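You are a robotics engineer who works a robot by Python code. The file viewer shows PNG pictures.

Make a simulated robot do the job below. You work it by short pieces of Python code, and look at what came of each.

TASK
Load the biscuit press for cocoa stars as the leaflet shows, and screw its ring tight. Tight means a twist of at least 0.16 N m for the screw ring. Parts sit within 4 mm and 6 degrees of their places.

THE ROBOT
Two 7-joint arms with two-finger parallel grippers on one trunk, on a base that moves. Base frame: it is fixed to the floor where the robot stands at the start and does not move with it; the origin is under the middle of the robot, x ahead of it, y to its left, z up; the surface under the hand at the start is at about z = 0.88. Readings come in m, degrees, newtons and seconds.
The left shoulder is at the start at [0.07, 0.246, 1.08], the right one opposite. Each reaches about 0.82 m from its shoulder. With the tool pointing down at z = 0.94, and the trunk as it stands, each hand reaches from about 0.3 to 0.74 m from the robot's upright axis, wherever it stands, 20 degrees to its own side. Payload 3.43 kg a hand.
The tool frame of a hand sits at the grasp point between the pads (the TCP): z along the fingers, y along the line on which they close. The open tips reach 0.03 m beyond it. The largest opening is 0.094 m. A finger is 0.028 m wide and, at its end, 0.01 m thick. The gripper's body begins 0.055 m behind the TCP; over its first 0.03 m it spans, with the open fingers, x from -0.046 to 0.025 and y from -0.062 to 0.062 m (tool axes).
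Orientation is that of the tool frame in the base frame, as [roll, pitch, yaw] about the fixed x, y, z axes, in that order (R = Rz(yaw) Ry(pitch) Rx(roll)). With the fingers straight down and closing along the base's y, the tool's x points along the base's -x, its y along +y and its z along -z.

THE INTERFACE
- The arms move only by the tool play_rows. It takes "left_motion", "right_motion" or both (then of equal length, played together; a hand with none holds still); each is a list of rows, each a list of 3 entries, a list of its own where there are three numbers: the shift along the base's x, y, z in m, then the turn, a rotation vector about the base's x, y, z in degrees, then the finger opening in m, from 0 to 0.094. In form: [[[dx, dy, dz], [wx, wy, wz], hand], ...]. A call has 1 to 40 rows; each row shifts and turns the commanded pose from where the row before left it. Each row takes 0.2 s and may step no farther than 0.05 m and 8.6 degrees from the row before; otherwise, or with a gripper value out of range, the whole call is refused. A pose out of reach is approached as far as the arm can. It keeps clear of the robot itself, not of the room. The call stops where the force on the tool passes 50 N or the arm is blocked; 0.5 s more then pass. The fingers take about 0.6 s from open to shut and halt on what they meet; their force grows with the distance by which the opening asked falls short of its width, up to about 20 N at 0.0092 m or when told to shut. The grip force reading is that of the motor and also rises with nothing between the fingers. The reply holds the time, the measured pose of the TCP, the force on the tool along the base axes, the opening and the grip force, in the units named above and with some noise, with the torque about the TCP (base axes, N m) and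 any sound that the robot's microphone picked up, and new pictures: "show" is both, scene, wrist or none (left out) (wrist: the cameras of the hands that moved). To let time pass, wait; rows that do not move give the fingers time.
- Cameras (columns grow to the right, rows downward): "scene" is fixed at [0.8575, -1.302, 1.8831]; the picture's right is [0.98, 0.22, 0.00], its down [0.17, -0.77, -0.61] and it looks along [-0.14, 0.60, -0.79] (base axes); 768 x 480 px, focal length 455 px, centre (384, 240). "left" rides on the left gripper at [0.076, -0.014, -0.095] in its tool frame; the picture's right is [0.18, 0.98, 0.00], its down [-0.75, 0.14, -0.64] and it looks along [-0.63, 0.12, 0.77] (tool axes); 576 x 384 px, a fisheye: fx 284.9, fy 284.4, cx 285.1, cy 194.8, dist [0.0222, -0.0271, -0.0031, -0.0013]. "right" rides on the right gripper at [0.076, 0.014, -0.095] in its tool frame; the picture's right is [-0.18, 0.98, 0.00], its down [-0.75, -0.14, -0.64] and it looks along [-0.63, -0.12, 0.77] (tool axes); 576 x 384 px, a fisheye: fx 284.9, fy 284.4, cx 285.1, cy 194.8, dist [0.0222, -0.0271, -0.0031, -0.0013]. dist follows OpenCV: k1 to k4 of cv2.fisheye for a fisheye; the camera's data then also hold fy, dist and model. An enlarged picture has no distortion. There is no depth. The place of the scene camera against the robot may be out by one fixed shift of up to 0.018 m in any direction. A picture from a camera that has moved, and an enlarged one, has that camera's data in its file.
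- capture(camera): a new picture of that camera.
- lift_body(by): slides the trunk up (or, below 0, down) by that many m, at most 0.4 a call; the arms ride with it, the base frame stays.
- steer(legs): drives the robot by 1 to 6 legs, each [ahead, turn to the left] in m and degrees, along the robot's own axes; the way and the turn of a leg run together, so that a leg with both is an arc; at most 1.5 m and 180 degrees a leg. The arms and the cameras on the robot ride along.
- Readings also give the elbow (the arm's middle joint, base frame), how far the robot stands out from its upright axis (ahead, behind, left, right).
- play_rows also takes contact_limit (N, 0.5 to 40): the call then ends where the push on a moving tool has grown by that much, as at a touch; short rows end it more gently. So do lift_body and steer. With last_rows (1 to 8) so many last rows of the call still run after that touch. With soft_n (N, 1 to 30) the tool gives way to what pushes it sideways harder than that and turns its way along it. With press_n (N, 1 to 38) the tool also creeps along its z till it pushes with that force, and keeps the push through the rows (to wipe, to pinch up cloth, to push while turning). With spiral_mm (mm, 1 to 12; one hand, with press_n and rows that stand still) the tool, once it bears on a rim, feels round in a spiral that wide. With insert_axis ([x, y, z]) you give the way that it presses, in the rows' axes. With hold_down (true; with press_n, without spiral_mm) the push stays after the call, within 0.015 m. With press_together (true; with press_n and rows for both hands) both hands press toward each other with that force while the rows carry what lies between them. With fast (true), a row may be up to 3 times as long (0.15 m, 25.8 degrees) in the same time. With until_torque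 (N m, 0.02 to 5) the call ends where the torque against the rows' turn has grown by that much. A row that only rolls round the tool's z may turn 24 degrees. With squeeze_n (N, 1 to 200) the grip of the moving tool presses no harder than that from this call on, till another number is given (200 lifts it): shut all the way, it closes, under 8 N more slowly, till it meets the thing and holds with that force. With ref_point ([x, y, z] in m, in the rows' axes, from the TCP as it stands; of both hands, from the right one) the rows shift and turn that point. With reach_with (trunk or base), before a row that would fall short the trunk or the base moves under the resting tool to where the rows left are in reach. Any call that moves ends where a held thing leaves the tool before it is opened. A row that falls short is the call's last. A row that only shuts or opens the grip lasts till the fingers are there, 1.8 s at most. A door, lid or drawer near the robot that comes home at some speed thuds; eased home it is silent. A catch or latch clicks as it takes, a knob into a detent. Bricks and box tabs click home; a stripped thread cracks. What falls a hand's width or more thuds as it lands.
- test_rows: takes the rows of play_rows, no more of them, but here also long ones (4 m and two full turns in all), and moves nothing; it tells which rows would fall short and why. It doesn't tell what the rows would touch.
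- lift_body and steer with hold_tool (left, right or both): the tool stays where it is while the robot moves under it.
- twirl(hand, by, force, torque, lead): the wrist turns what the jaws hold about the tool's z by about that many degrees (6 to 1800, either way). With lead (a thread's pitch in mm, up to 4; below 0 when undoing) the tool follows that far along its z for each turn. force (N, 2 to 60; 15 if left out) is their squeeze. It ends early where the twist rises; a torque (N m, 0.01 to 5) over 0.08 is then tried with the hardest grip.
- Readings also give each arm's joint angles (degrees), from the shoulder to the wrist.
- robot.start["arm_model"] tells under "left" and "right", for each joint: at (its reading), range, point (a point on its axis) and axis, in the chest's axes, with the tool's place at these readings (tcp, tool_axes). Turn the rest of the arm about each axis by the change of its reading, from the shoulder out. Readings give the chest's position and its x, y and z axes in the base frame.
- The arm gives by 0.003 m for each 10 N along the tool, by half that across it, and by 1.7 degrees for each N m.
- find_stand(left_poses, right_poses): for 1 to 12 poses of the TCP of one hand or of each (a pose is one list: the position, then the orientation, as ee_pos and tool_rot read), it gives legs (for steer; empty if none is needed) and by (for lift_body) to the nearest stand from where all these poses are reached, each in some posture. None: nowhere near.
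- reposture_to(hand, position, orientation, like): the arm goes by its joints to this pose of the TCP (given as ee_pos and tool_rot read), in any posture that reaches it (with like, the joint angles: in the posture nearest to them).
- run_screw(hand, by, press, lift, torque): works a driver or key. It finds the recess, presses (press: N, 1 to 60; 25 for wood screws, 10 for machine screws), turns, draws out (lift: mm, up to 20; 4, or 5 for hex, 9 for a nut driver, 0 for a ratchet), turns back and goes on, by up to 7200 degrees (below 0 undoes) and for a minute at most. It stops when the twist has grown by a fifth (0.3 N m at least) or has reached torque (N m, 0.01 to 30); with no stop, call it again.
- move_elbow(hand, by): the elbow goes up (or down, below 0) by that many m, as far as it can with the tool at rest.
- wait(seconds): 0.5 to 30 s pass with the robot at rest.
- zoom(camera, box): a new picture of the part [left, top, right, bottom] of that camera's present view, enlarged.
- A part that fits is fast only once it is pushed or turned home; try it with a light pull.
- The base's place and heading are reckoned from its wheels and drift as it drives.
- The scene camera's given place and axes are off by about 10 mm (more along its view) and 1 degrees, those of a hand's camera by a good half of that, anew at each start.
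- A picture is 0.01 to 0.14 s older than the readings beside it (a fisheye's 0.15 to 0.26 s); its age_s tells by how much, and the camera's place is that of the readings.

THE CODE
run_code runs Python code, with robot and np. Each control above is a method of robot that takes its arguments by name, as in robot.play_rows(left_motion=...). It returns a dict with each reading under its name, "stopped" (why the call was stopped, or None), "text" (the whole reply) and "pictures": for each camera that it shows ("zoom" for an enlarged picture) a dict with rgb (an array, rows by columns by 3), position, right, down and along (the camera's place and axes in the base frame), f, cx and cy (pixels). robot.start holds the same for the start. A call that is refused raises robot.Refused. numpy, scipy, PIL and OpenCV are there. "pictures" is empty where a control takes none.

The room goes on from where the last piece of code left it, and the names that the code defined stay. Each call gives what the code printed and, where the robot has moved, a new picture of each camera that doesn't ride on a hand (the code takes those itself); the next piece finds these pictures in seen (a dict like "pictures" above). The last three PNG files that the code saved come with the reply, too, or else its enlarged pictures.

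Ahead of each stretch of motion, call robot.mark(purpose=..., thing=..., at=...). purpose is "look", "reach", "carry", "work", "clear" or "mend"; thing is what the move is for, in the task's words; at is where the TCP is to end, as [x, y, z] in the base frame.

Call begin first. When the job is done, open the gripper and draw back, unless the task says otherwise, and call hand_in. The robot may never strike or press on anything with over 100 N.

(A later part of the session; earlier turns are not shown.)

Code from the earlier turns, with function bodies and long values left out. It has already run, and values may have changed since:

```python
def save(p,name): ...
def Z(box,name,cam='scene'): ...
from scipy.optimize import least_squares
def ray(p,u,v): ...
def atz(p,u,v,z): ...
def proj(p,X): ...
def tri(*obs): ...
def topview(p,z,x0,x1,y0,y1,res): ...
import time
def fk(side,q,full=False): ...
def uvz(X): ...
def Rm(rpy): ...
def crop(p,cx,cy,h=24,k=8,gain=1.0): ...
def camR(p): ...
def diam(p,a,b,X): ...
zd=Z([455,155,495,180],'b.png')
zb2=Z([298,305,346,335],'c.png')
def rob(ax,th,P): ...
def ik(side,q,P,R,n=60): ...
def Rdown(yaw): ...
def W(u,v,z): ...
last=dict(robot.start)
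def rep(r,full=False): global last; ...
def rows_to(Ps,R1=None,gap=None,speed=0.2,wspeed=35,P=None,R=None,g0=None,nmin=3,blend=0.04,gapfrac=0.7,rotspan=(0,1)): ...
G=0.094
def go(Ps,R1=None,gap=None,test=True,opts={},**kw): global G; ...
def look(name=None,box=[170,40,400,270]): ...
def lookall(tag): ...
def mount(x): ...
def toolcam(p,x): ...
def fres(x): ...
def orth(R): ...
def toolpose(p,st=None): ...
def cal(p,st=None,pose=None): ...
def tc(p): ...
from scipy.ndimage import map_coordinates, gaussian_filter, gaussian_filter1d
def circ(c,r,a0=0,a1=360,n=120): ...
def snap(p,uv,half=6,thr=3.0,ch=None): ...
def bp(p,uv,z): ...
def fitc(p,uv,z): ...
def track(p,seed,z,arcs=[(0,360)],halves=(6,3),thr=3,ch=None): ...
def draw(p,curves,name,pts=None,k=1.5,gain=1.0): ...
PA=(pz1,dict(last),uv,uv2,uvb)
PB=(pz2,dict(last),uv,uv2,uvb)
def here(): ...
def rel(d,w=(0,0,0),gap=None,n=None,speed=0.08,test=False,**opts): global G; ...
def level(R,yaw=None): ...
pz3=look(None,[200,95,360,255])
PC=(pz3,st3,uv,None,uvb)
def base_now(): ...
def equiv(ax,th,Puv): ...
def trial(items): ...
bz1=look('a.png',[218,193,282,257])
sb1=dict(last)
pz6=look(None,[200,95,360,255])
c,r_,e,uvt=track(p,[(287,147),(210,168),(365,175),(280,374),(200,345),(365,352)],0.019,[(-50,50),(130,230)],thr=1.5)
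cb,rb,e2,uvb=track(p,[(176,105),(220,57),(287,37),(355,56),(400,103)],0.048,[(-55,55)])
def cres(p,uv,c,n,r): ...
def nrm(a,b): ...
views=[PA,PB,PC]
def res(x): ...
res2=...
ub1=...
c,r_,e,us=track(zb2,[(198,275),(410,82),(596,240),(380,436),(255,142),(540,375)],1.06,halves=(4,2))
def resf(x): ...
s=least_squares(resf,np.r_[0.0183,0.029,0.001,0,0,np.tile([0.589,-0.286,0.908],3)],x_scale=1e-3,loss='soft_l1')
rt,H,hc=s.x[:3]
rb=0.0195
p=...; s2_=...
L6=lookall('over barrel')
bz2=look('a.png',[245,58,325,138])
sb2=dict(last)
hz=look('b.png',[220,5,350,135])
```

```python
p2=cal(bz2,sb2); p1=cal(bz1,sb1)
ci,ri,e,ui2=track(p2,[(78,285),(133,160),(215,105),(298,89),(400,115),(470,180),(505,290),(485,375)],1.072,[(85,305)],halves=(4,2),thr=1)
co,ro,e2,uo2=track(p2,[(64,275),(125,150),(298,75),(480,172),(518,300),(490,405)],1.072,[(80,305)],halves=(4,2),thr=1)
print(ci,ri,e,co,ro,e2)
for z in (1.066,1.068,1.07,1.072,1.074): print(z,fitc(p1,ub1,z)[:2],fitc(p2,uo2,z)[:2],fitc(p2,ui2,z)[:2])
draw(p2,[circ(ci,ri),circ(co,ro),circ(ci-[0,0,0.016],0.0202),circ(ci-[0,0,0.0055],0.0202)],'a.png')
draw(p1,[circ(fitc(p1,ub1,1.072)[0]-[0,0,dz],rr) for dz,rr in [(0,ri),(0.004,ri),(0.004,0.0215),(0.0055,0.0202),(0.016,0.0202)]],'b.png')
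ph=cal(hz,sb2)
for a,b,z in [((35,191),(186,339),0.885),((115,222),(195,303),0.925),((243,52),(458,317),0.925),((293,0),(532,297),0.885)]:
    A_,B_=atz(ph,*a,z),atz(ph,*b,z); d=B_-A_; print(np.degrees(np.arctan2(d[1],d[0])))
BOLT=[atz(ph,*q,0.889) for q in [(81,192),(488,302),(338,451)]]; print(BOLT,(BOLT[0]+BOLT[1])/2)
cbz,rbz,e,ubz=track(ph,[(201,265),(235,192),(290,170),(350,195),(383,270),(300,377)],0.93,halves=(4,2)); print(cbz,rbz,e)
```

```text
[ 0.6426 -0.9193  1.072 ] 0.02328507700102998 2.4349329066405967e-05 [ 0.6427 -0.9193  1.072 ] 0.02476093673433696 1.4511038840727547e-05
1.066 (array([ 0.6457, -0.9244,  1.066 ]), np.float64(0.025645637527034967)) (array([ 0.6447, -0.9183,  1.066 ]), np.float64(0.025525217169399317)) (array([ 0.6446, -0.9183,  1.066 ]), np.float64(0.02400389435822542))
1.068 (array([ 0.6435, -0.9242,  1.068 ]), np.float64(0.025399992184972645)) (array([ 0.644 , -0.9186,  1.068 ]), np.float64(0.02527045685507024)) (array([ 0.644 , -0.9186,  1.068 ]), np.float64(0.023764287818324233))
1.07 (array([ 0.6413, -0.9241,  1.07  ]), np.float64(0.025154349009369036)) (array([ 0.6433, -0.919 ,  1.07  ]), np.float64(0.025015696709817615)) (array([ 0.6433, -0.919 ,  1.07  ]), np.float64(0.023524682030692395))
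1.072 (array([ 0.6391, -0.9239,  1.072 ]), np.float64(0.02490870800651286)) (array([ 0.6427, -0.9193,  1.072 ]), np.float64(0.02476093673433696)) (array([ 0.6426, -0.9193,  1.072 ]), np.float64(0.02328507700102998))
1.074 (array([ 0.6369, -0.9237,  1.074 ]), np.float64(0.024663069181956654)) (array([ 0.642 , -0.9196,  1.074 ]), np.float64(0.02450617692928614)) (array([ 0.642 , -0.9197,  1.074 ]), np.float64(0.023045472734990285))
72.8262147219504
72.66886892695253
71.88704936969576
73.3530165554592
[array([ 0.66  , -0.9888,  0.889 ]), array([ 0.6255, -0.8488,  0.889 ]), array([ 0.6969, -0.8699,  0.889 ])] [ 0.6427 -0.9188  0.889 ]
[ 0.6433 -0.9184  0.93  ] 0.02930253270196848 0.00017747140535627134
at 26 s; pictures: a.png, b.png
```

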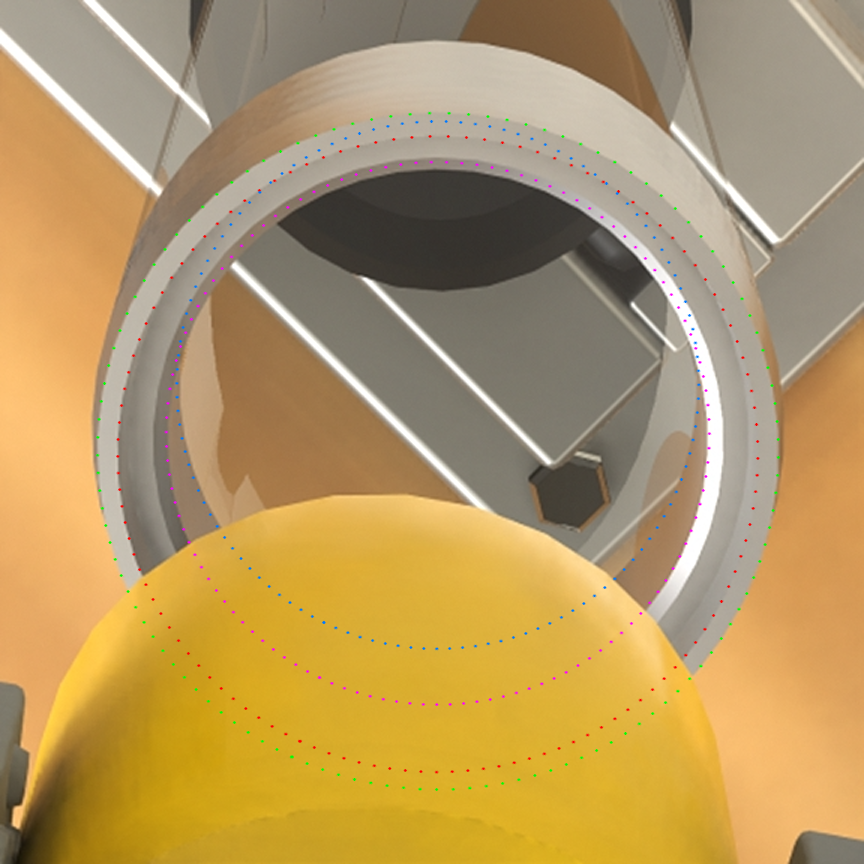

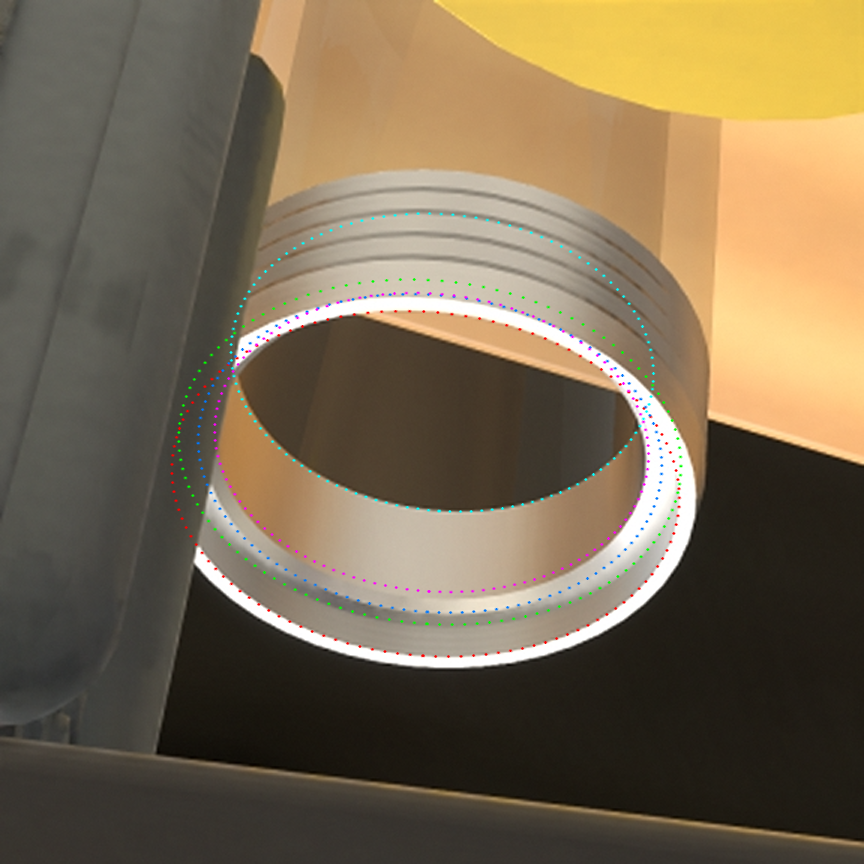

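```python
def byrad(p,uv,r0,z=1.07):
    c,r,e=fitc(p,uv,z); o=np.array(p['position']); return o+(c-o)*r0/r
BC=byrad(p2,uo2,0.025); P,R=toolpose(bz2,sb2)
pb=np.array([0.0006,0.0001,0.048])
d=BC+[0,0,0.016]-(P+R@pb); print(BC,P,d,level(R))
r=rel(d)
time.sleep(0.3)
bz3=look('a.png',[215,65,345,195]); sb3=dict(last); print(toolpose(bz3)[0])
```

```text
[ 0.6433 -0.919   1.0701] [ 0.6445 -0.9224  1.1743] [-0.0005  0.0036 -0.0402] [ 0.1065 -0.176  -0.0001]
t 27.5 stop None pos [0.6426, -0.9197, 1.1341] uv [ 0.8906 -0.6823] rot [-180.0, -0.1, -163.9] F [-0.5, -0.6, -0.1] M [-0.02, 0.01, 0.01] gap 0.0376 13.3
   q [143.0, 80.7, 39.8, 61.0, 55.9, 117.7, -128.9] elbow [ 0.6864 -0.4152  1.2871] base [0.0206, -0.4086, -97.4] chest [0.0197, -0.4098, 1.2493]
   extra {"left joints allow a turn about the tool's z of": [40.0, -300.0]}
[ 0.6433 -0.9183  1.1335]
at 27 s; pictures: scene, a.png
```

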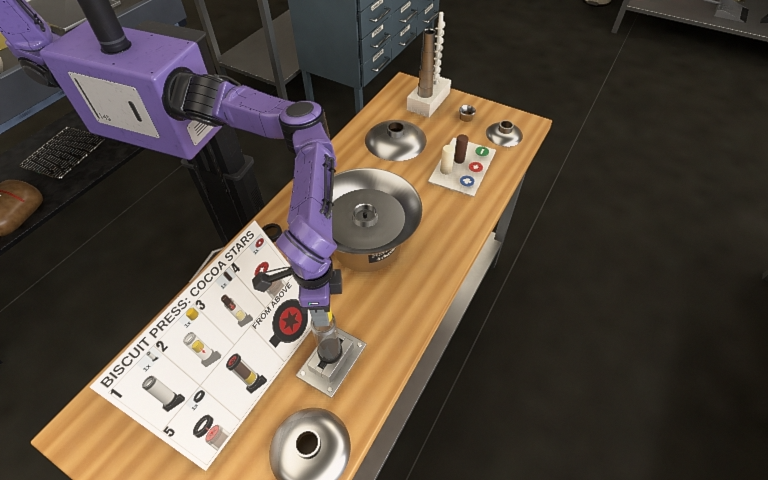

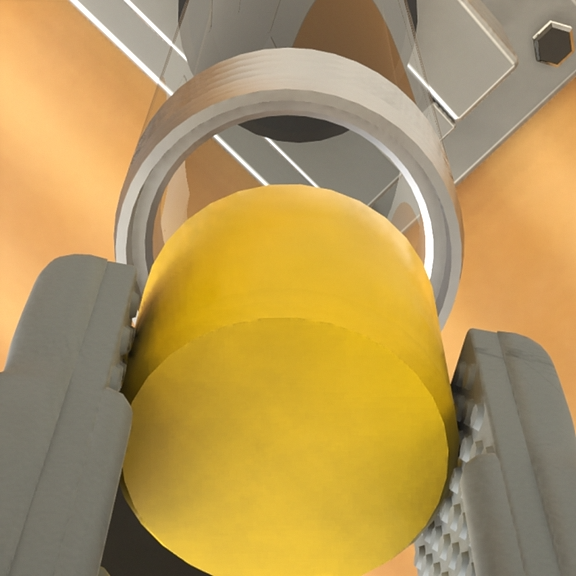

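```python
def rim_tool(pz,cguess,arcs,r_out=0.025,r_in=0.0235,show='b.png',halves=(4,2)):
    p=tc(pz); c=np.array(cguess,float)
    for h in halves:
        uo=np.vstack([snap(p,proj(p,circ(c,r_out,a,b,max(8,int((b-a)/2)))),h,1) for a,b in arcs])
        ui=np.vstack([snap(p,proj(p,circ(c,r_in,a,b,max(8,int((b-a)/2)))),h,1) for a,b in arcs])
        n=np.array([0,0,1.])
        f=least_squares(lambda x:np.r_[cres(p,uo,x,n,r_out),cres(p,ui,x,n,r_in)]/5e-5,c,x_scale=1e-3,loss='cauchy'); c=f.x
    if show: draw(p,[circ(c,r_out),circ(c,r_in)],show)
    return c,np.median(np.abs(f.fun))
def coarse(pz,cguess,radii,arcs,span=0.004,step=0.0004,zspan=0.003):
    p=tc(pz); im=gaussian_filter(np.asarray(pz['rgb']).astype(float),(1.2,1.2,0))
    g=np.sqrt((np.gradient(im,axis=0)**2+np.gradient(im,axis=1)**2).sum(2)); g=np.minimum(g,8)
    X=np.vstack([circ([0,0,0],r,a,b,40) for r in radii for a,b in arcs]); best=(-1,None)
    o=p['position']; los=(np.array(cguess)-o); los/=los[2]
    for dz in np.arange(-zspan,zspan+1e-6,0.001):
        for dx in np.arange(-span,span+1e-6,step):
            for dy in np.arange(-span,span+1e-6,step):
                c=np.array(cguess)+[dx,dy,0]+los*dz; uv=proj(p,X+c)
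                s=map_coordinates(g,[uv[:,1],uv[:,0]],order=1).mean()
                if s>best[0]: best=(s,c)
    return best[1]
bz3=look(None,[225,65,345,185])
c0=coarse(bz3,[0,0,0.064],[0.025,0.0235],[(-80,90)]); print(c0)
c3,e=rim_tool(bz3,c0,[(-80,90)]); print(c3,e)
P,R=toolpose(bz2,sb2); c2t,e=rim_tool(bz2,R.T@(BC-P),[(-110,110)],show=None); print(c2t,e,'moved',R.T@d, 'seen',c2t-c3)
p=tc(bz3)
ubp=snap(p,proj(p,circ([0.0006,0.0002,0.047],0.01954,-60,60,60)),4); print(byrad(p,ubp,0.0195,0.047),byrad(p,ubp,0.019,0.047))
```

```text
[ 0.0007 -0.0003  0.065 ]
[ 0.0007 -0.0002  0.0651] 0.560278885482976
[-0.0001  0.0037  0.1041] 0.47653545921511054 moved [-0.0007  0.0036  0.0402] seen [-0.0008  0.0039  0.039 ]
[0.0006 0.0002 0.0469] [ 0.0025 -0.0001  0.0434]
at 27 s; pictures: b.png
```

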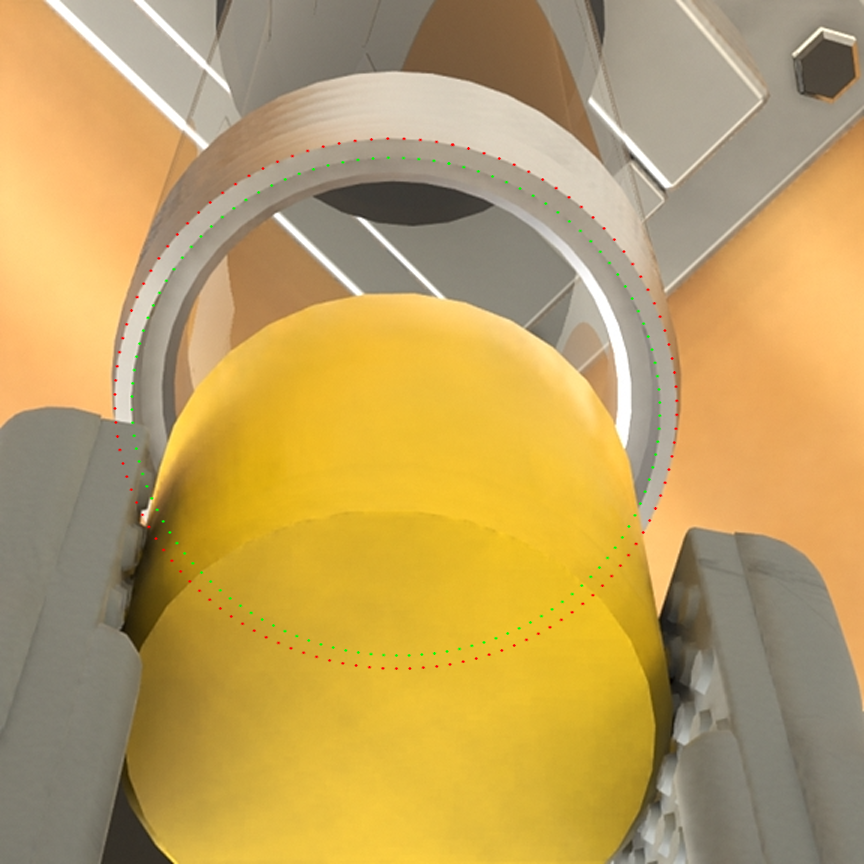

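```python
P,R=here()
d=R@np.array([0.0004,-0.0004,0]); d[2]=-0.033
robot.mark(purpose='carry',thing='yellow piston into the barrel',at=list(P+d))
r=rel(d,n=8,contact_limit=4)
time.sleep(0.3)
bz4=look('a.png',[200,85,360,245]); print(here()[0]-P)
sc7=Z([298,300,346,330],'b.png')
```

```text
t 29.6 stop None pos [0.6428, -0.9176, 1.1029] uv [ 0.8902 -0.6803] rot [-180.0, -0.1, -163.9] F [-0.7, -1.0, 1.3] M [0.02, -0.03, 0.02] gap 0.0376 13.5
   q [139.3, 82.0, 39.8, 62.0, 59.6, 111.9, -125.5] elbow [ 0.6847 -0.4129  1.2781] base [0.0206, -0.4086, -97.4] chest [0.0192, -0.4096, 1.2494]
   extra {"left joints allow a turn about the tool's z of": [40.0, -300.0]}
[-0.0006  0.0007 -0.031 ]
at 30 s; pictures: scene, a.png, b.png
```

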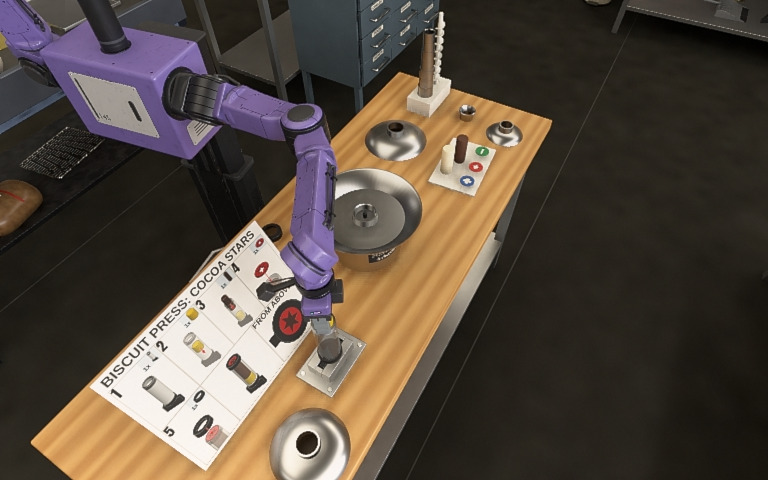

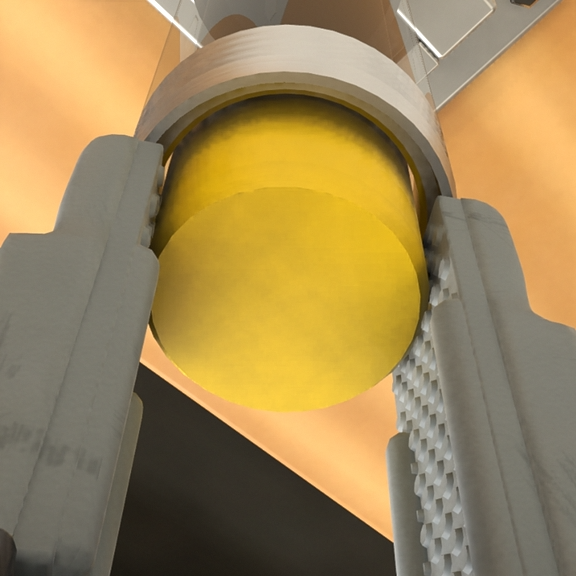

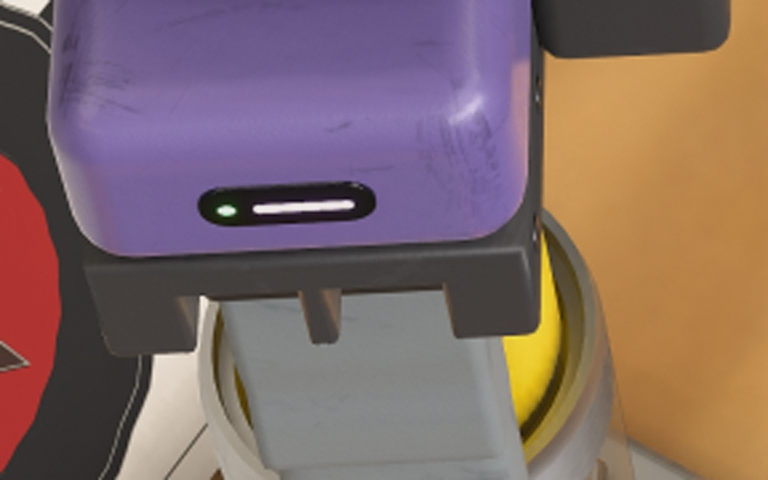

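```python
bz4=look(None,[225,85,345,205])
c0=coarse(bz4,[0,0,0.033],[0.025,0.0235],[(-50,58)],span=0.002); c4,e=rim_tool(bz4,c0,[(-50,58)]); print(c4,e)
robot.mark(purpose='clear',thing='yellow piston in the barrel',at=list(here()[0]+[0,0,0.06]))
r=rel([0,0,0],gap=0.058,n=1); print(r['text'][-400:])
time.sleep(0.5)
look('a.png',[170,20,400,250]); Z([280,300,380,380],'c.png');
```

```text
[0.0012 0.0001 0.033 ] 0.4820930140343391
t 30.2 stop None pos [0.6435, -0.9183, 1.1012] uv [ 0.891  -0.6807] rot [179.9, -0.1, -163.9] F [0.5, 1.4, -0.2] M [0.0, -0.02, -0.06] gap 0.0585 0.1
   q [139.2, 82.0, 39.7, 62.2, 59.7, 111.8, -125.4] elbow [ 0.6867 -0.414   1.2775] base [0.0206, -0.4086, -97.4] chest [0.0199, -0.4099, 1.2493]
   extra {'left_mean force': [-0.1, 0.17, 1.07], 'right_mean force': [-0.26, -0.24, -0.34], "left joints allow a turn about the tool's z of": [40.0, -300.0]}
.6, 110.8, 45.5, -89.9, -28.2]
right_elbow: [-0.1874, -0.5233, 1.5262]
left joints allow a turn about the tool's z of: [40.0, -300.0]
trunk travel left (down, up): [-0.83, 0.01]
robot x, y, heading: [0.0206, -0.4086, -97.4]
stands out: [0.492, 0.272, 0.744, 0.516]
chest position: [0.0199, -0.4099, 1.2493]
chest axes: [[-0.1316, -0.9913, -0.0001], [0.9913, -0.1316, -0.0004], [0.0003, -0.0002, 1.0]]
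at 30 s; pictures: scene, b.png, a.png, c.png
```

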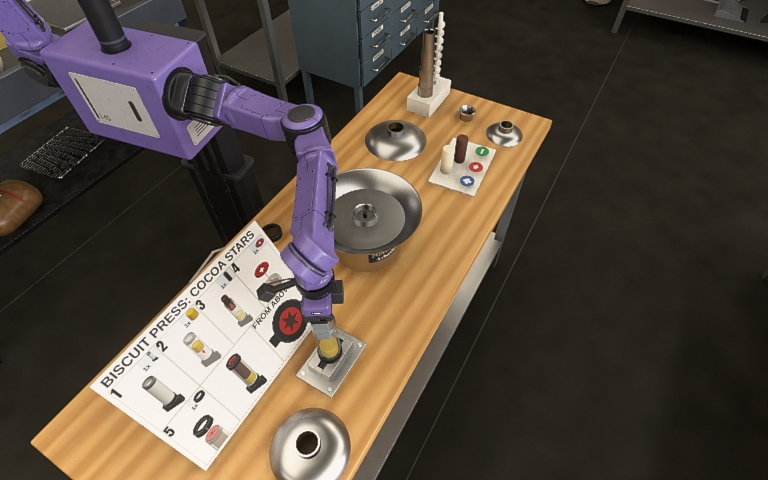

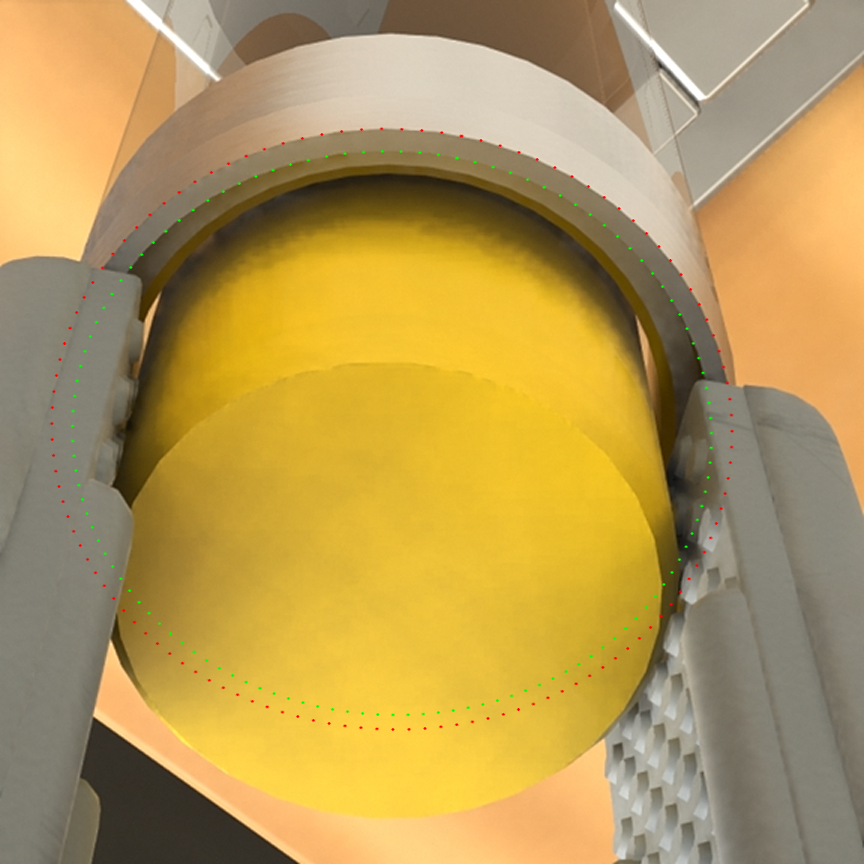

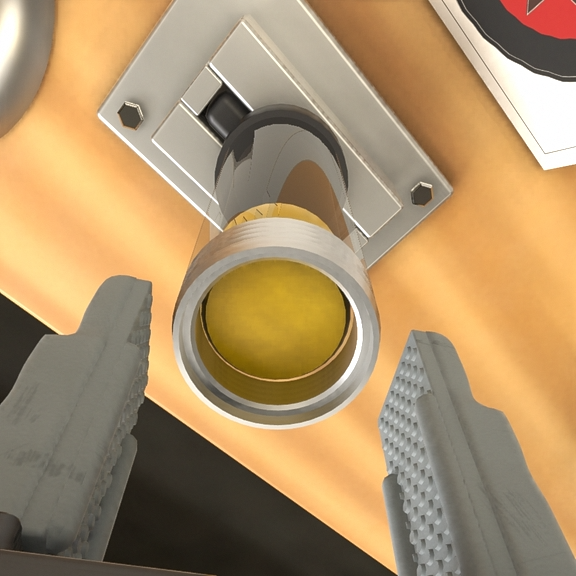

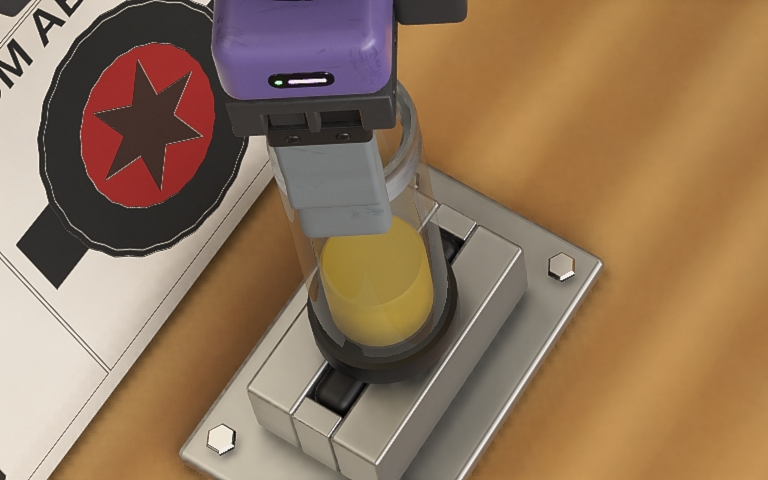

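```python
bz5=look('a.png',[225,105,335,215]); f3a=look(None,[140,95,260,215]); f3b=look(None,[290,125,410,245])
c5,e=rim_tool(bz5,c4,[(-180,180)],show=None); print(c5,e,bz5['age_s'])
p=tc(bz5)
draw(p,[circ(c5+[0,0,dz],rr) for dz,rr in [(0,0.025),(0,0.0235),(0.004,0.0235),(0.004,0.0215),(0.0055,0.020),(0.016,0.020)]],'b.png')
uo=snap(p,proj(p,circ(c5,0.025,0,360,180)),2,1); ui=snap(p,proj(p,circ(c5,0.0235,0,360,180)),2,1)
f=least_squares(lambda x:np.r_[cres(p,uo,x[:3],nrm(x[3],x[4]),0.025),cres(p,ui,x[:3],nrm(x[3],x[4]),x[5])]/5e-5,np.r_[c5,0,0,0.0235],x_scale=1e-3,loss='cauchy')
print(f.x[:3],np.degrees(f.x[3:5]),f.x[5],np.median(np.abs(f.fun)))
print('tool tilt',np.degrees(here()[1].T@[0,0,-1]))
L7=lookall('released piston'); save(L7['w'],'c.png')
```

```text
[0.0013 0.0001 0.0321] 0.555514721721842 0.248
[0.0012 0.0001 0.0324] [-0.4592  0.0204] 0.023522769751142703 0.29184711344699965
tool tilt [-0.104  -0.0474 57.2957]
at 30 s; pictures: a.png, b.png, c.png
```

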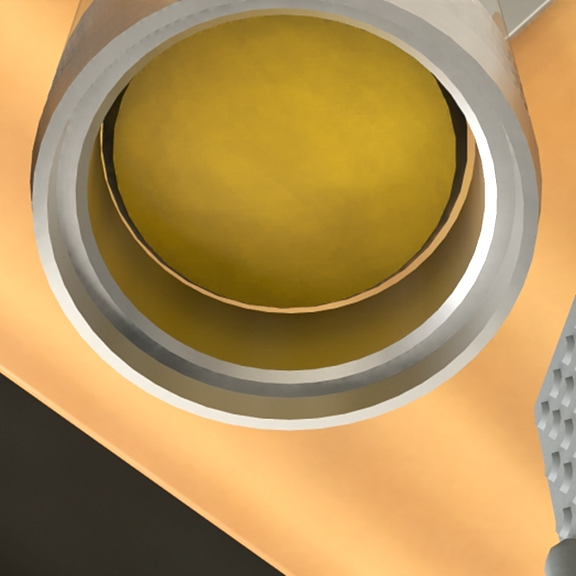

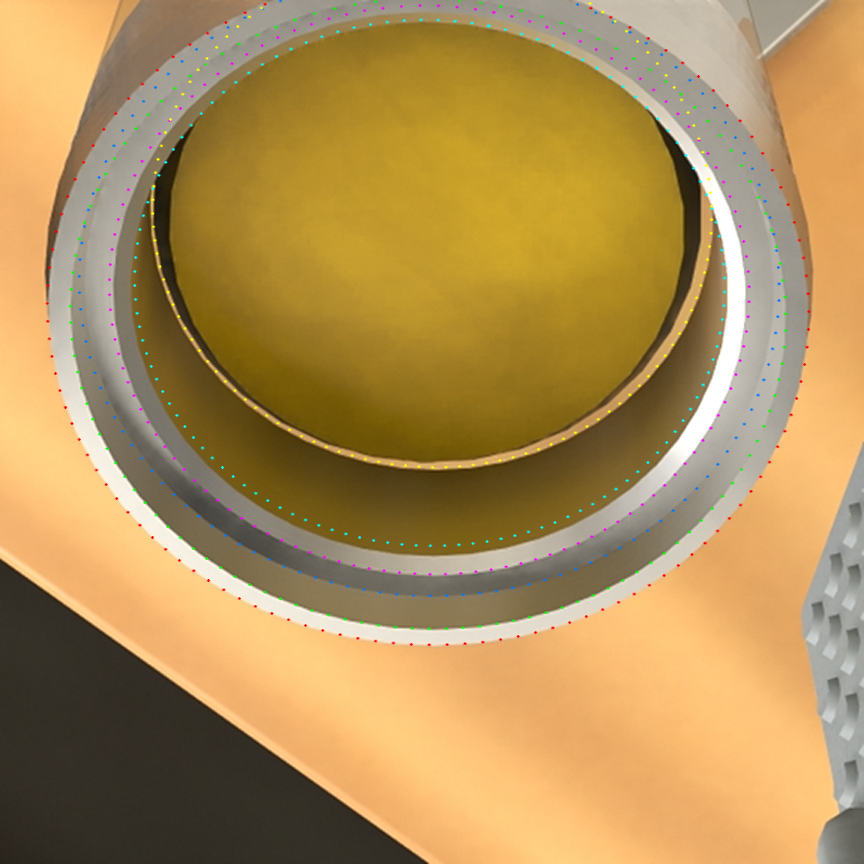

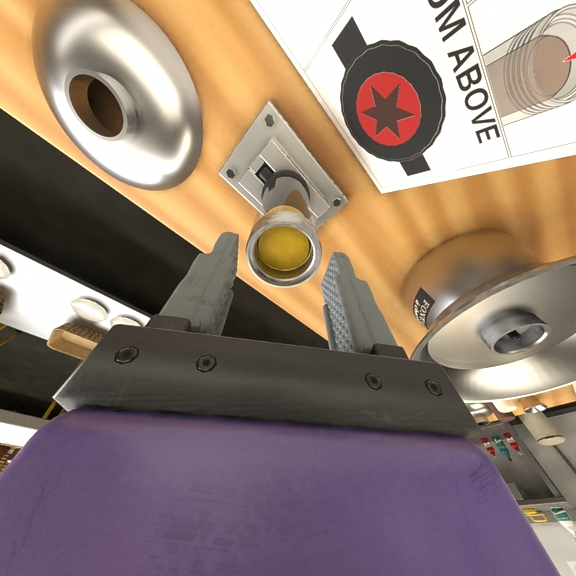

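```python
def rel(d,w=(0,0,0),gap=None,n=None,speed=0.08,still=0,**opts):
    global G
    d=np.array(d,float); w=np.array(w,float); gap=G if gap is None else gap
    if n is None: n=int(max(2,np.ceil(1.5*np.linalg.norm(d)/speed/0.2),np.ceil(1.5*np.linalg.norm(w)/35/0.2)))
    t=np.linspace(0,1,n+1); f=list(np.diff(3*t**2-2*t**3))+[0]*still
    rows=[[[float(x) for x in d*k],[float(x) for x in w*k],float(gap)] for k in f]
    G=gap
    return rep(robot.play_rows(left_motion=rows,**opts))
r=rel([0,0,0.035],speed=0.12)
L8=lookall('over barrel, piston in'); save(L8['m'],'c.png')
robot.mark(purpose='reach',thing='cocoa dough',at=list(W(0.86,0.0935,0.99)))
r=rep(robot.steer(legs=[[-0.15,0],[0,43]])); print(base_now())
L9=lookall('at T'); save(L9['w'],'a.png'); save(L9['m'],'b.png')
```

```text
t 31.3 stop None pos [0.6423, -0.9182, 1.1367] uv [ 0.8899 -0.681 ] rot [-180.0, -0.1, -163.9] F [0.1, -0.4, -0.2] M [0.01, 0.03, -0.03] gap 0.0585 0.1
   q [143.3, 80.5, 39.6, 60.8, 55.9, 117.9, -129.1] elbow [ 0.6855 -0.4171  1.2892] base [0.0206, -0.4086, -97.4] chest [0.0196, -0.4097, 1.2493]
   extra {"left joints allow a turn about the tool's z of": [40.0, -300.0]}
t 35.0 stop None pos [0.8451, -0.2001, 1.1356] uv [0.866  0.0648] rot [-179.8, -0.2, -120.7] F [-0.1, -0.3, -1.3] M [-0.04, 0.02, 0.01] gap 0.0585 0.1
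   q [143.3, 80.4, 39.5, 60.6, 56.0, 117.9, -129.2] elbow [0.5345 0.1144 1.2888] base [0.0418, -0.2561, -54.5] chest [0.041, -0.2555, 1.2506]
(array([ 0.1173, -0.2315]), -36.9)
at 35 s; pictures: scene, c.png, a.png, b.png
```

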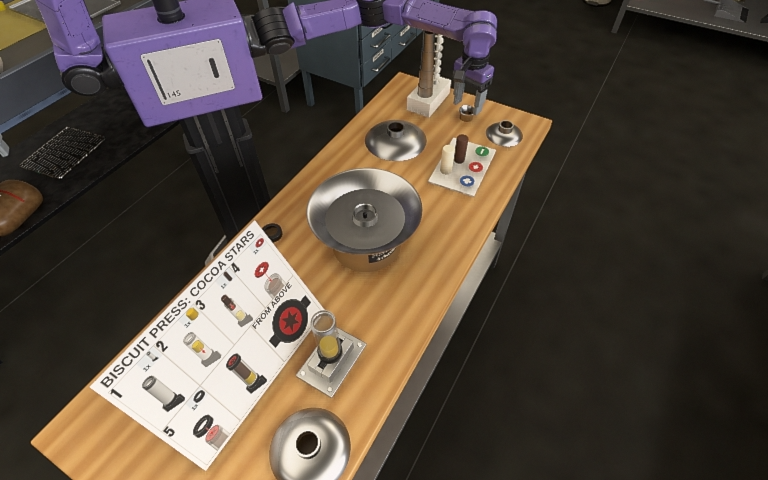

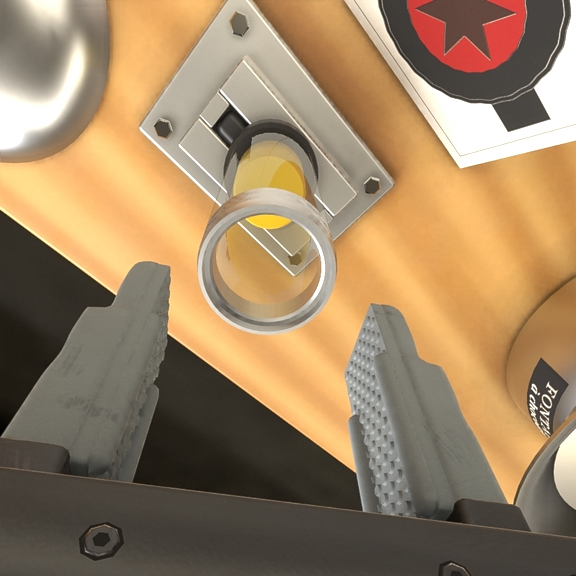

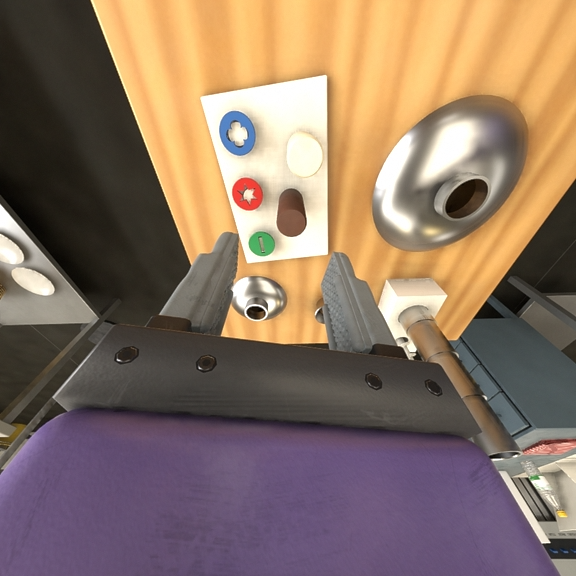

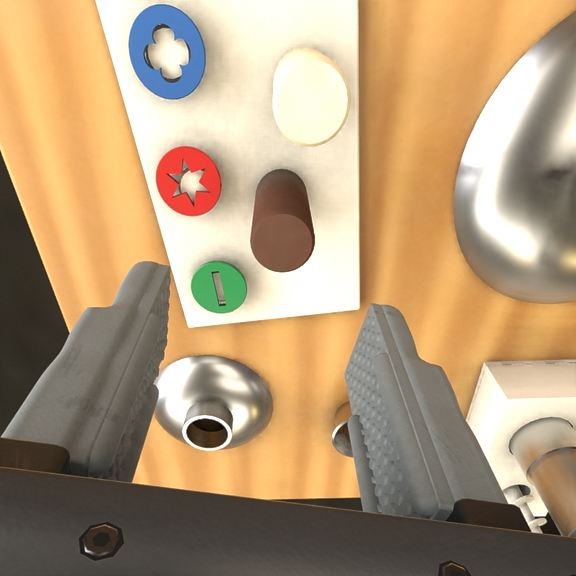

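```python
cz1=look('a.png',[255,55,340,140]); sc1=dict(last)
dz1=look('b.png',[200,55,264,119])
```

```text
at 35 s; pictures: a.png, b.png
```

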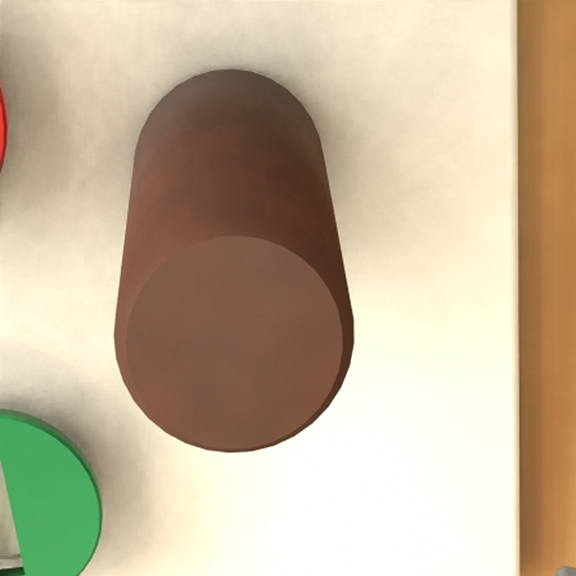

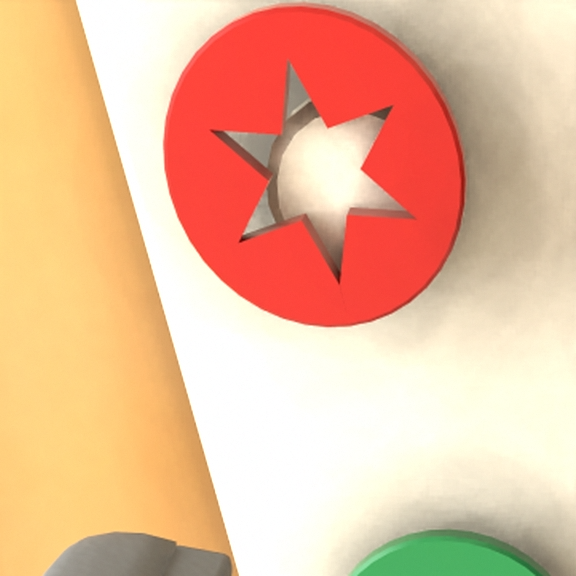

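```python
p=cal(cz1,sc1)
ct,rt_,e,uct=track(p,[(235,236),(127,340),(342,340),(160,264),(310,266)],0.977,[(150,330)],halves=(4,2),thr=1)
co,ro,e,uco=track(p,[(114,335),(232,452),(354,330),(150,418),(320,415)],0.975,[(-25,145)],halves=(4,2))
cb,rb_,e,ucb=track(p,[(138,140),(170,90),(230,69),(290,92),(320,140)],0.888,[(170,310)],halves=(4,2))
print(ct,rt_,co,ro,cb,rb_)
pd=cal(dz1,sc1)
tips=np.array([(289,60),(393,106),(417,218),(339,284),(239,242),(210,130)],float)
T=bp(pd,tips,0.897); cen=T.mean(0); print(cen,np.degrees(np.arctan2((T-cen)[:,1],(T-cen)[:,0]))%60,np.linalg.norm(T-cen,axis=1))
cd,rd,e,ud1=track(pd,[(164,150),(300,3),(465,180),(332,326),(215,272),(420,62)],0.896,halves=(4,2),ch=[0,0.5,0.5]); print(cd,rd,e)
Ts=bp(zd,np.array([(347,180),(427,176),(479,220),(454,270),(375,275),(324,230)],float),0.897); cs_=Ts.mean(0); print('scene',np.degrees(np.arctan2((Ts-cs_)[:,1],(Ts-cs_)[:,0]))%60)
pm=cal(L9['m'],sc1); A_,B_=atz(pm,358,0,0.885),atz(pm,359,308,0.885); print('tray edge',np.degrees(np.arctan2(*(B_-A_)[1::-1])))
robot.mark(purpose='reach',thing='cocoa dough',at=[float(co[0]),float(co[1]),0.99])
r=go([[co[0],co[1],1.06],[co[0],co[1],1.03]],Rdown(-121),0.06,speed=0.15)
cz2=look('a.png',[225,75,345,195]); sc2=dict(last); dz2=look('b.png',[150,50,270,170])
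```

```text
[ 0.8459 -0.1742  0.977 ] 0.016549869372529148 [ 0.8458 -0.1745  0.975 ] 0.018451823256263995 [ 0.8461 -0.174   0.888 ] 0.018517352556500534
[ 0.9026 -0.2059  0.897 ] [17.2278 17.5621 18.2897 17.2385 17.5465 17.6439] [0.0157 0.0159 0.016  0.0159 0.0159 0.016 ]
[ 0.9027 -0.2059  0.896 ] 0.022486574942372044 1.808316046146563e-05
scene [17.8984 16.636  18.0096 17.3184 17.0251 18.1155]
tray edge 77.55739896832942
t 36.6 stop None pos [0.8457, -0.1736, 1.0321] uv [0.8586 0.0902] rot [-179.9, -0.2, -120.7] F [-0.6, 0.0, 0.0] M [0.02, 0.01, -0.02] gap 0.0585 0.0
   q [134.4, 86.1, 36.4, 62.5, 66.1, 100.0, -122.4] elbow [0.5267 0.1256 1.2589] base [0.0419, -0.2561, -54.5] chest [0.0409, -0.256, 1.2506]
   extra {"left joints allow a turn about the tool's z of": [50.0, -290.0]}
at 37 s; pictures: scene, a.png, b.png
```

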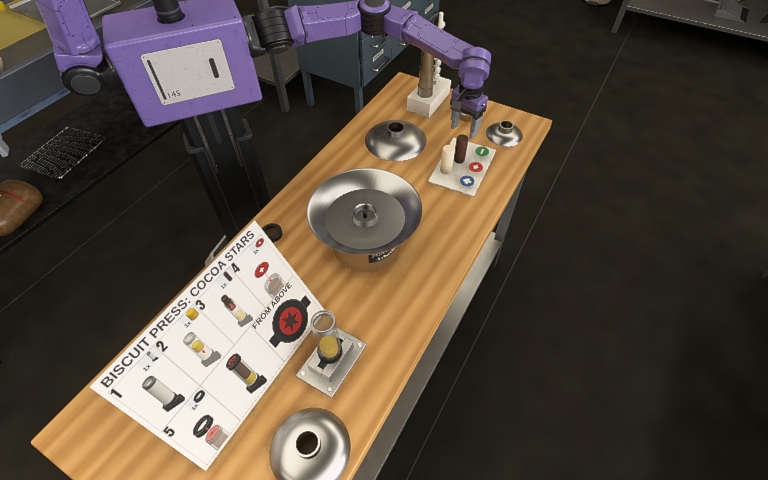

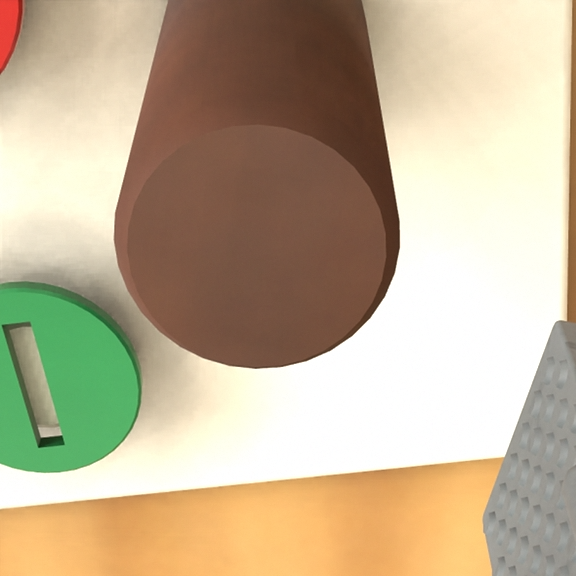

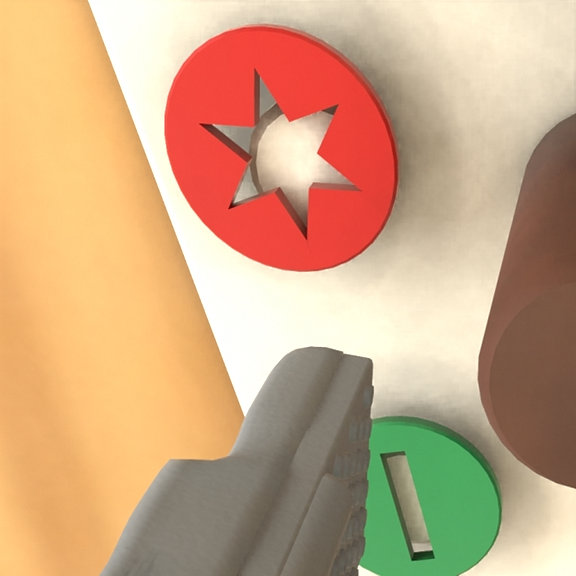

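```python
cz2=look(None,[225,55,345,175]); p=cal(cz2,sc2)
P,R=toolpose(cz2,sc2)
c0=coarse(cz2,R.T@(co-P),[0.0185],[(100,260)],zspan=0.0)
pt=tc(cz2); u=snap(pt,proj(pt,circ(c0,0.0185,100,260,70)),5); cc=byrad(pt,u,0.0185,c0[2]); print('cocoa in tool',cc,P+R@cc)
d=P+R@cc+[0,0,0.002-0.017+0.03]-P; print(d)
assert np.abs(d[:2]).max()<0.004 and -0.046<d[2]<-0.036
r=rel(d,gap=0.052,still=1)
cz3=look('a.png',[200,55,370,225]); sc3=dict(last); dz3=look('b.png',[140,50,260,170])
pt=tc(cz3); c0=coarse(cz3,[0,0,0.015],[0.0185],[(100,260)],zspan=0.0); u=snap(pt,proj(pt,circ(c0,0.0185,100,260,70)),5); cc=byrad(pt,u,0.0185,c0[2]); print('cocoa in tool',cc)
if np.abs(cc[:2]).max()<0.002:
    r=rel([0,0,0],gap=0.0,n=1,still=1,squeeze_n=9)
    cz4=look('c.png',[200,55,370,225])
```

```text
cocoa in tool [ 0.0008 -0.001   0.0621] [ 0.8453 -0.1753  0.9701]
[ 0.0004 -0.0015 -0.0471]
Traceback (most recent call last):
  File "code40", line 6, in <module>
    assert np.abs(d[:2]).max()<0.004 and -0.046<d[2]<-0.036
           ^^^^^^^^^^^^^^^^^^^^^^^^^^^^^^^^^^^^^^^^^^^^^^^^
AssertionError
at 37 s; pictures: 155_zoom.png
```

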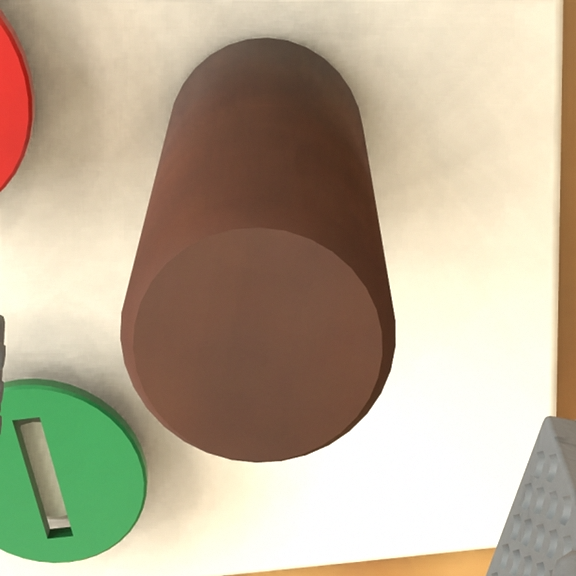

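```python
p1=cal(cz1,sc1); p2=cal(cz2,sc2)
ct2,_,e,uct2=track(p2,[(258,228),(134,340),(382,340),(170,260),(345,260)],0.977,[(150,330)],halves=(4,2),thr=0.7)
co2,r2,e,uco2=track(p2,[(121,330),(258,462),(395,330),(165,425),(355,423)],0.975,[(-25,145)],halves=(4,2))
cb2,r3,e,ucb2=track(p2,[(175,100),(205,60),(265,38),(325,58),(357,100)],0.888,[(170,310)],halves=(4,2))
for z in (0.96,0.965,0.97,0.975,0.98): print(z,fitc(p1,uco,z)[:2],fitc(p2,uco2,z)[:2],'|',fitc(p1,uct,z)[1],fitc(p2,uct2,z)[1])
for z in (0.87,0.88,0.89): print(z,fitc(p1,ucb,z)[:2],fitc(p2,ucb2,z)[:2])
dz2=look(None,[150,50,270,170]); pd2=cal(dz2,sc2)
cd2,rd2,e,ud2=track(pd2,[(165,130),(260,24),(398,170),(302,271),(205,225),(360,72)],0.896,halves=(4,2),ch=[0,0.5,0.5])
for z in (0.885,0.89,0.895,0.9): print('disc',z,fitc(pd,ud1,z)[:2],fitc(pd2,ud2,z)[:2])
print(toolpose(cz1)[0],sc1['left_ee_pos'],toolpose(cz2)[0],sc2['left_ee_pos'])
draw(p2,[circ(co2,r2),circ(cb2,r3)],'a.png',uct2)
```

```text
0.96 (array([ 0.8476, -0.169 ,  0.96  ]), np.float64(0.019545145257949325)) (array([ 0.8471, -0.171 ,  0.96  ]), np.float64(0.019712324656018926)) | 0.017670192735920683 0.017948192644016325
0.965 (array([ 0.847 , -0.1708,  0.965 ]), np.float64(0.01918070637893561)) (array([ 0.8462, -0.1732,  0.965 ]), np.float64(0.019112313509444017)) | 0.0173406860880863 0.0174018610254853
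0.97 (array([ 0.8464, -0.1726,  0.97  ]), np.float64(0.018816265704824486)) (array([ 0.8453, -0.1753,  0.97  ]), np.float64(0.018512303828633996)) | 0.01701117925117284 0.01685553168586233
0.975 (array([ 0.8458, -0.1745,  0.975 ]), np.float64(0.018451823256263995)) (array([ 0.8444, -0.1775,  0.975 ]), np.float64(0.01791229562021545)) | 0.016681672230793046 0.016309204667085533
0.98 (array([ 0.8453, -0.1763,  0.98  ]), np.float64(0.01808737905464861)) (array([ 0.8435, -0.1796,  0.98  ]), np.float64(0.01731228888664699)) | 0.01635216503253187 0.015762880007776724
0.87 (array([ 0.8477, -0.1691,  0.87  ]), np.float64(0.019497287096707644)) (array([ 0.8472, -0.1713,  0.87  ]), np.float64(0.01956935335987939))
0.88 (array([ 0.8468, -0.1718,  0.88  ]), np.float64(0.01895287941495918)) (array([ 0.8461, -0.1741,  0.88  ]), np.float64(0.018799884032509123))
0.89 (array([ 0.8459, -0.1746,  0.89  ]), np.float64(0.018408470743135605)) (array([ 0.8449, -0.1769,  0.89  ]), np.float64(0.018030396718602754))
disc 0.885 (array([ 0.9056, -0.2039,  0.885 ]), np.float64(0.023231319672153472)) (array([ 0.9049, -0.2061,  0.885 ]), np.float64(0.023158225483871125))
disc 0.89 (array([ 0.9043, -0.2048,  0.89  ]), np.float64(0.022892799386480343)) (array([ 0.9031, -0.2069,  0.89  ]), np.float64(0.022674311008772242))
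disc 0.895 (array([ 0.903 , -0.2057,  0.895 ]), np.float64(0.022554279023986507)) (array([ 0.9013, -0.2076,  0.895 ]), np.float64(0.0221903956225161))
disc 0.9 (array([ 0.9017, -0.2067,  0.9   ]), np.float64(0.022215758585842807)) (array([ 0.8995, -0.2084,  0.9   ]), np.float64(0.021706479329087366))
[ 0.8439 -0.1991  1.1365] [0.8451, -0.2001, 1.1356] [ 0.8442 -0.1741  1.0323] [0.8457, -0.1736, 1.0321]
at 37 s; pictures: a.png
```

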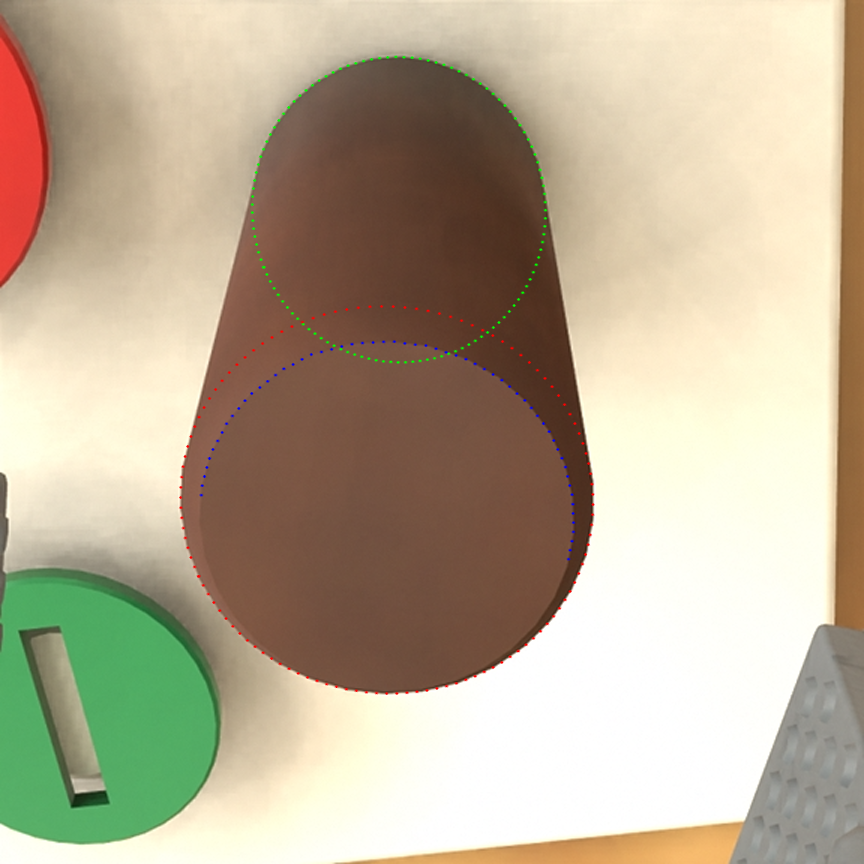

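```python
r=rel([0.0004,-0.0012,-0.044],gap=0.052,still=2)
cz3=look('a.png',[200,55,370,225]); sc3=dict(last); dz3=look('b.png',[140,50,260,170])
pt=tc(cz3); c0=coarse(cz3,[0,0,0.015],[0.0185],[(100,260)],zspan=0.0); u3=snap(pt,proj(pt,circ(c0,0.0185,100,260,70)),5); cc=byrad(pt,u3,0.0185,c0[2]); print('cocoa in tool',cc,here()[0])
```

```text
t 38.1 stop None pos [0.8473, -0.176, 0.986] uv [0.8609 0.0884] rot [180.0, -0.2, -121.2] F [0.2, 0.4, -0.5] M [-0.01, 0.01, 0.03] gap 0.052 0.0
   q [125.5, 83.0, 34.3, 60.5, 78.1, 88.7, -119.4] elbow [0.5383 0.118  1.2605] base [0.0419, -0.2561, -54.5] chest [0.0408, -0.2558, 1.2506]
   extra {'left_mean force': [0.32, -0.05, -0.52], 'right_mean force': [-0.09, 0.06, -0.38], "left joints allow a turn about the tool's z of": [50.0, -290.0]}
cocoa in tool [-0.0037  0.0015  0.015 ] [ 0.8469 -0.176   0.9868]
at 38 s; pictures: scene, a.png, b.png
```

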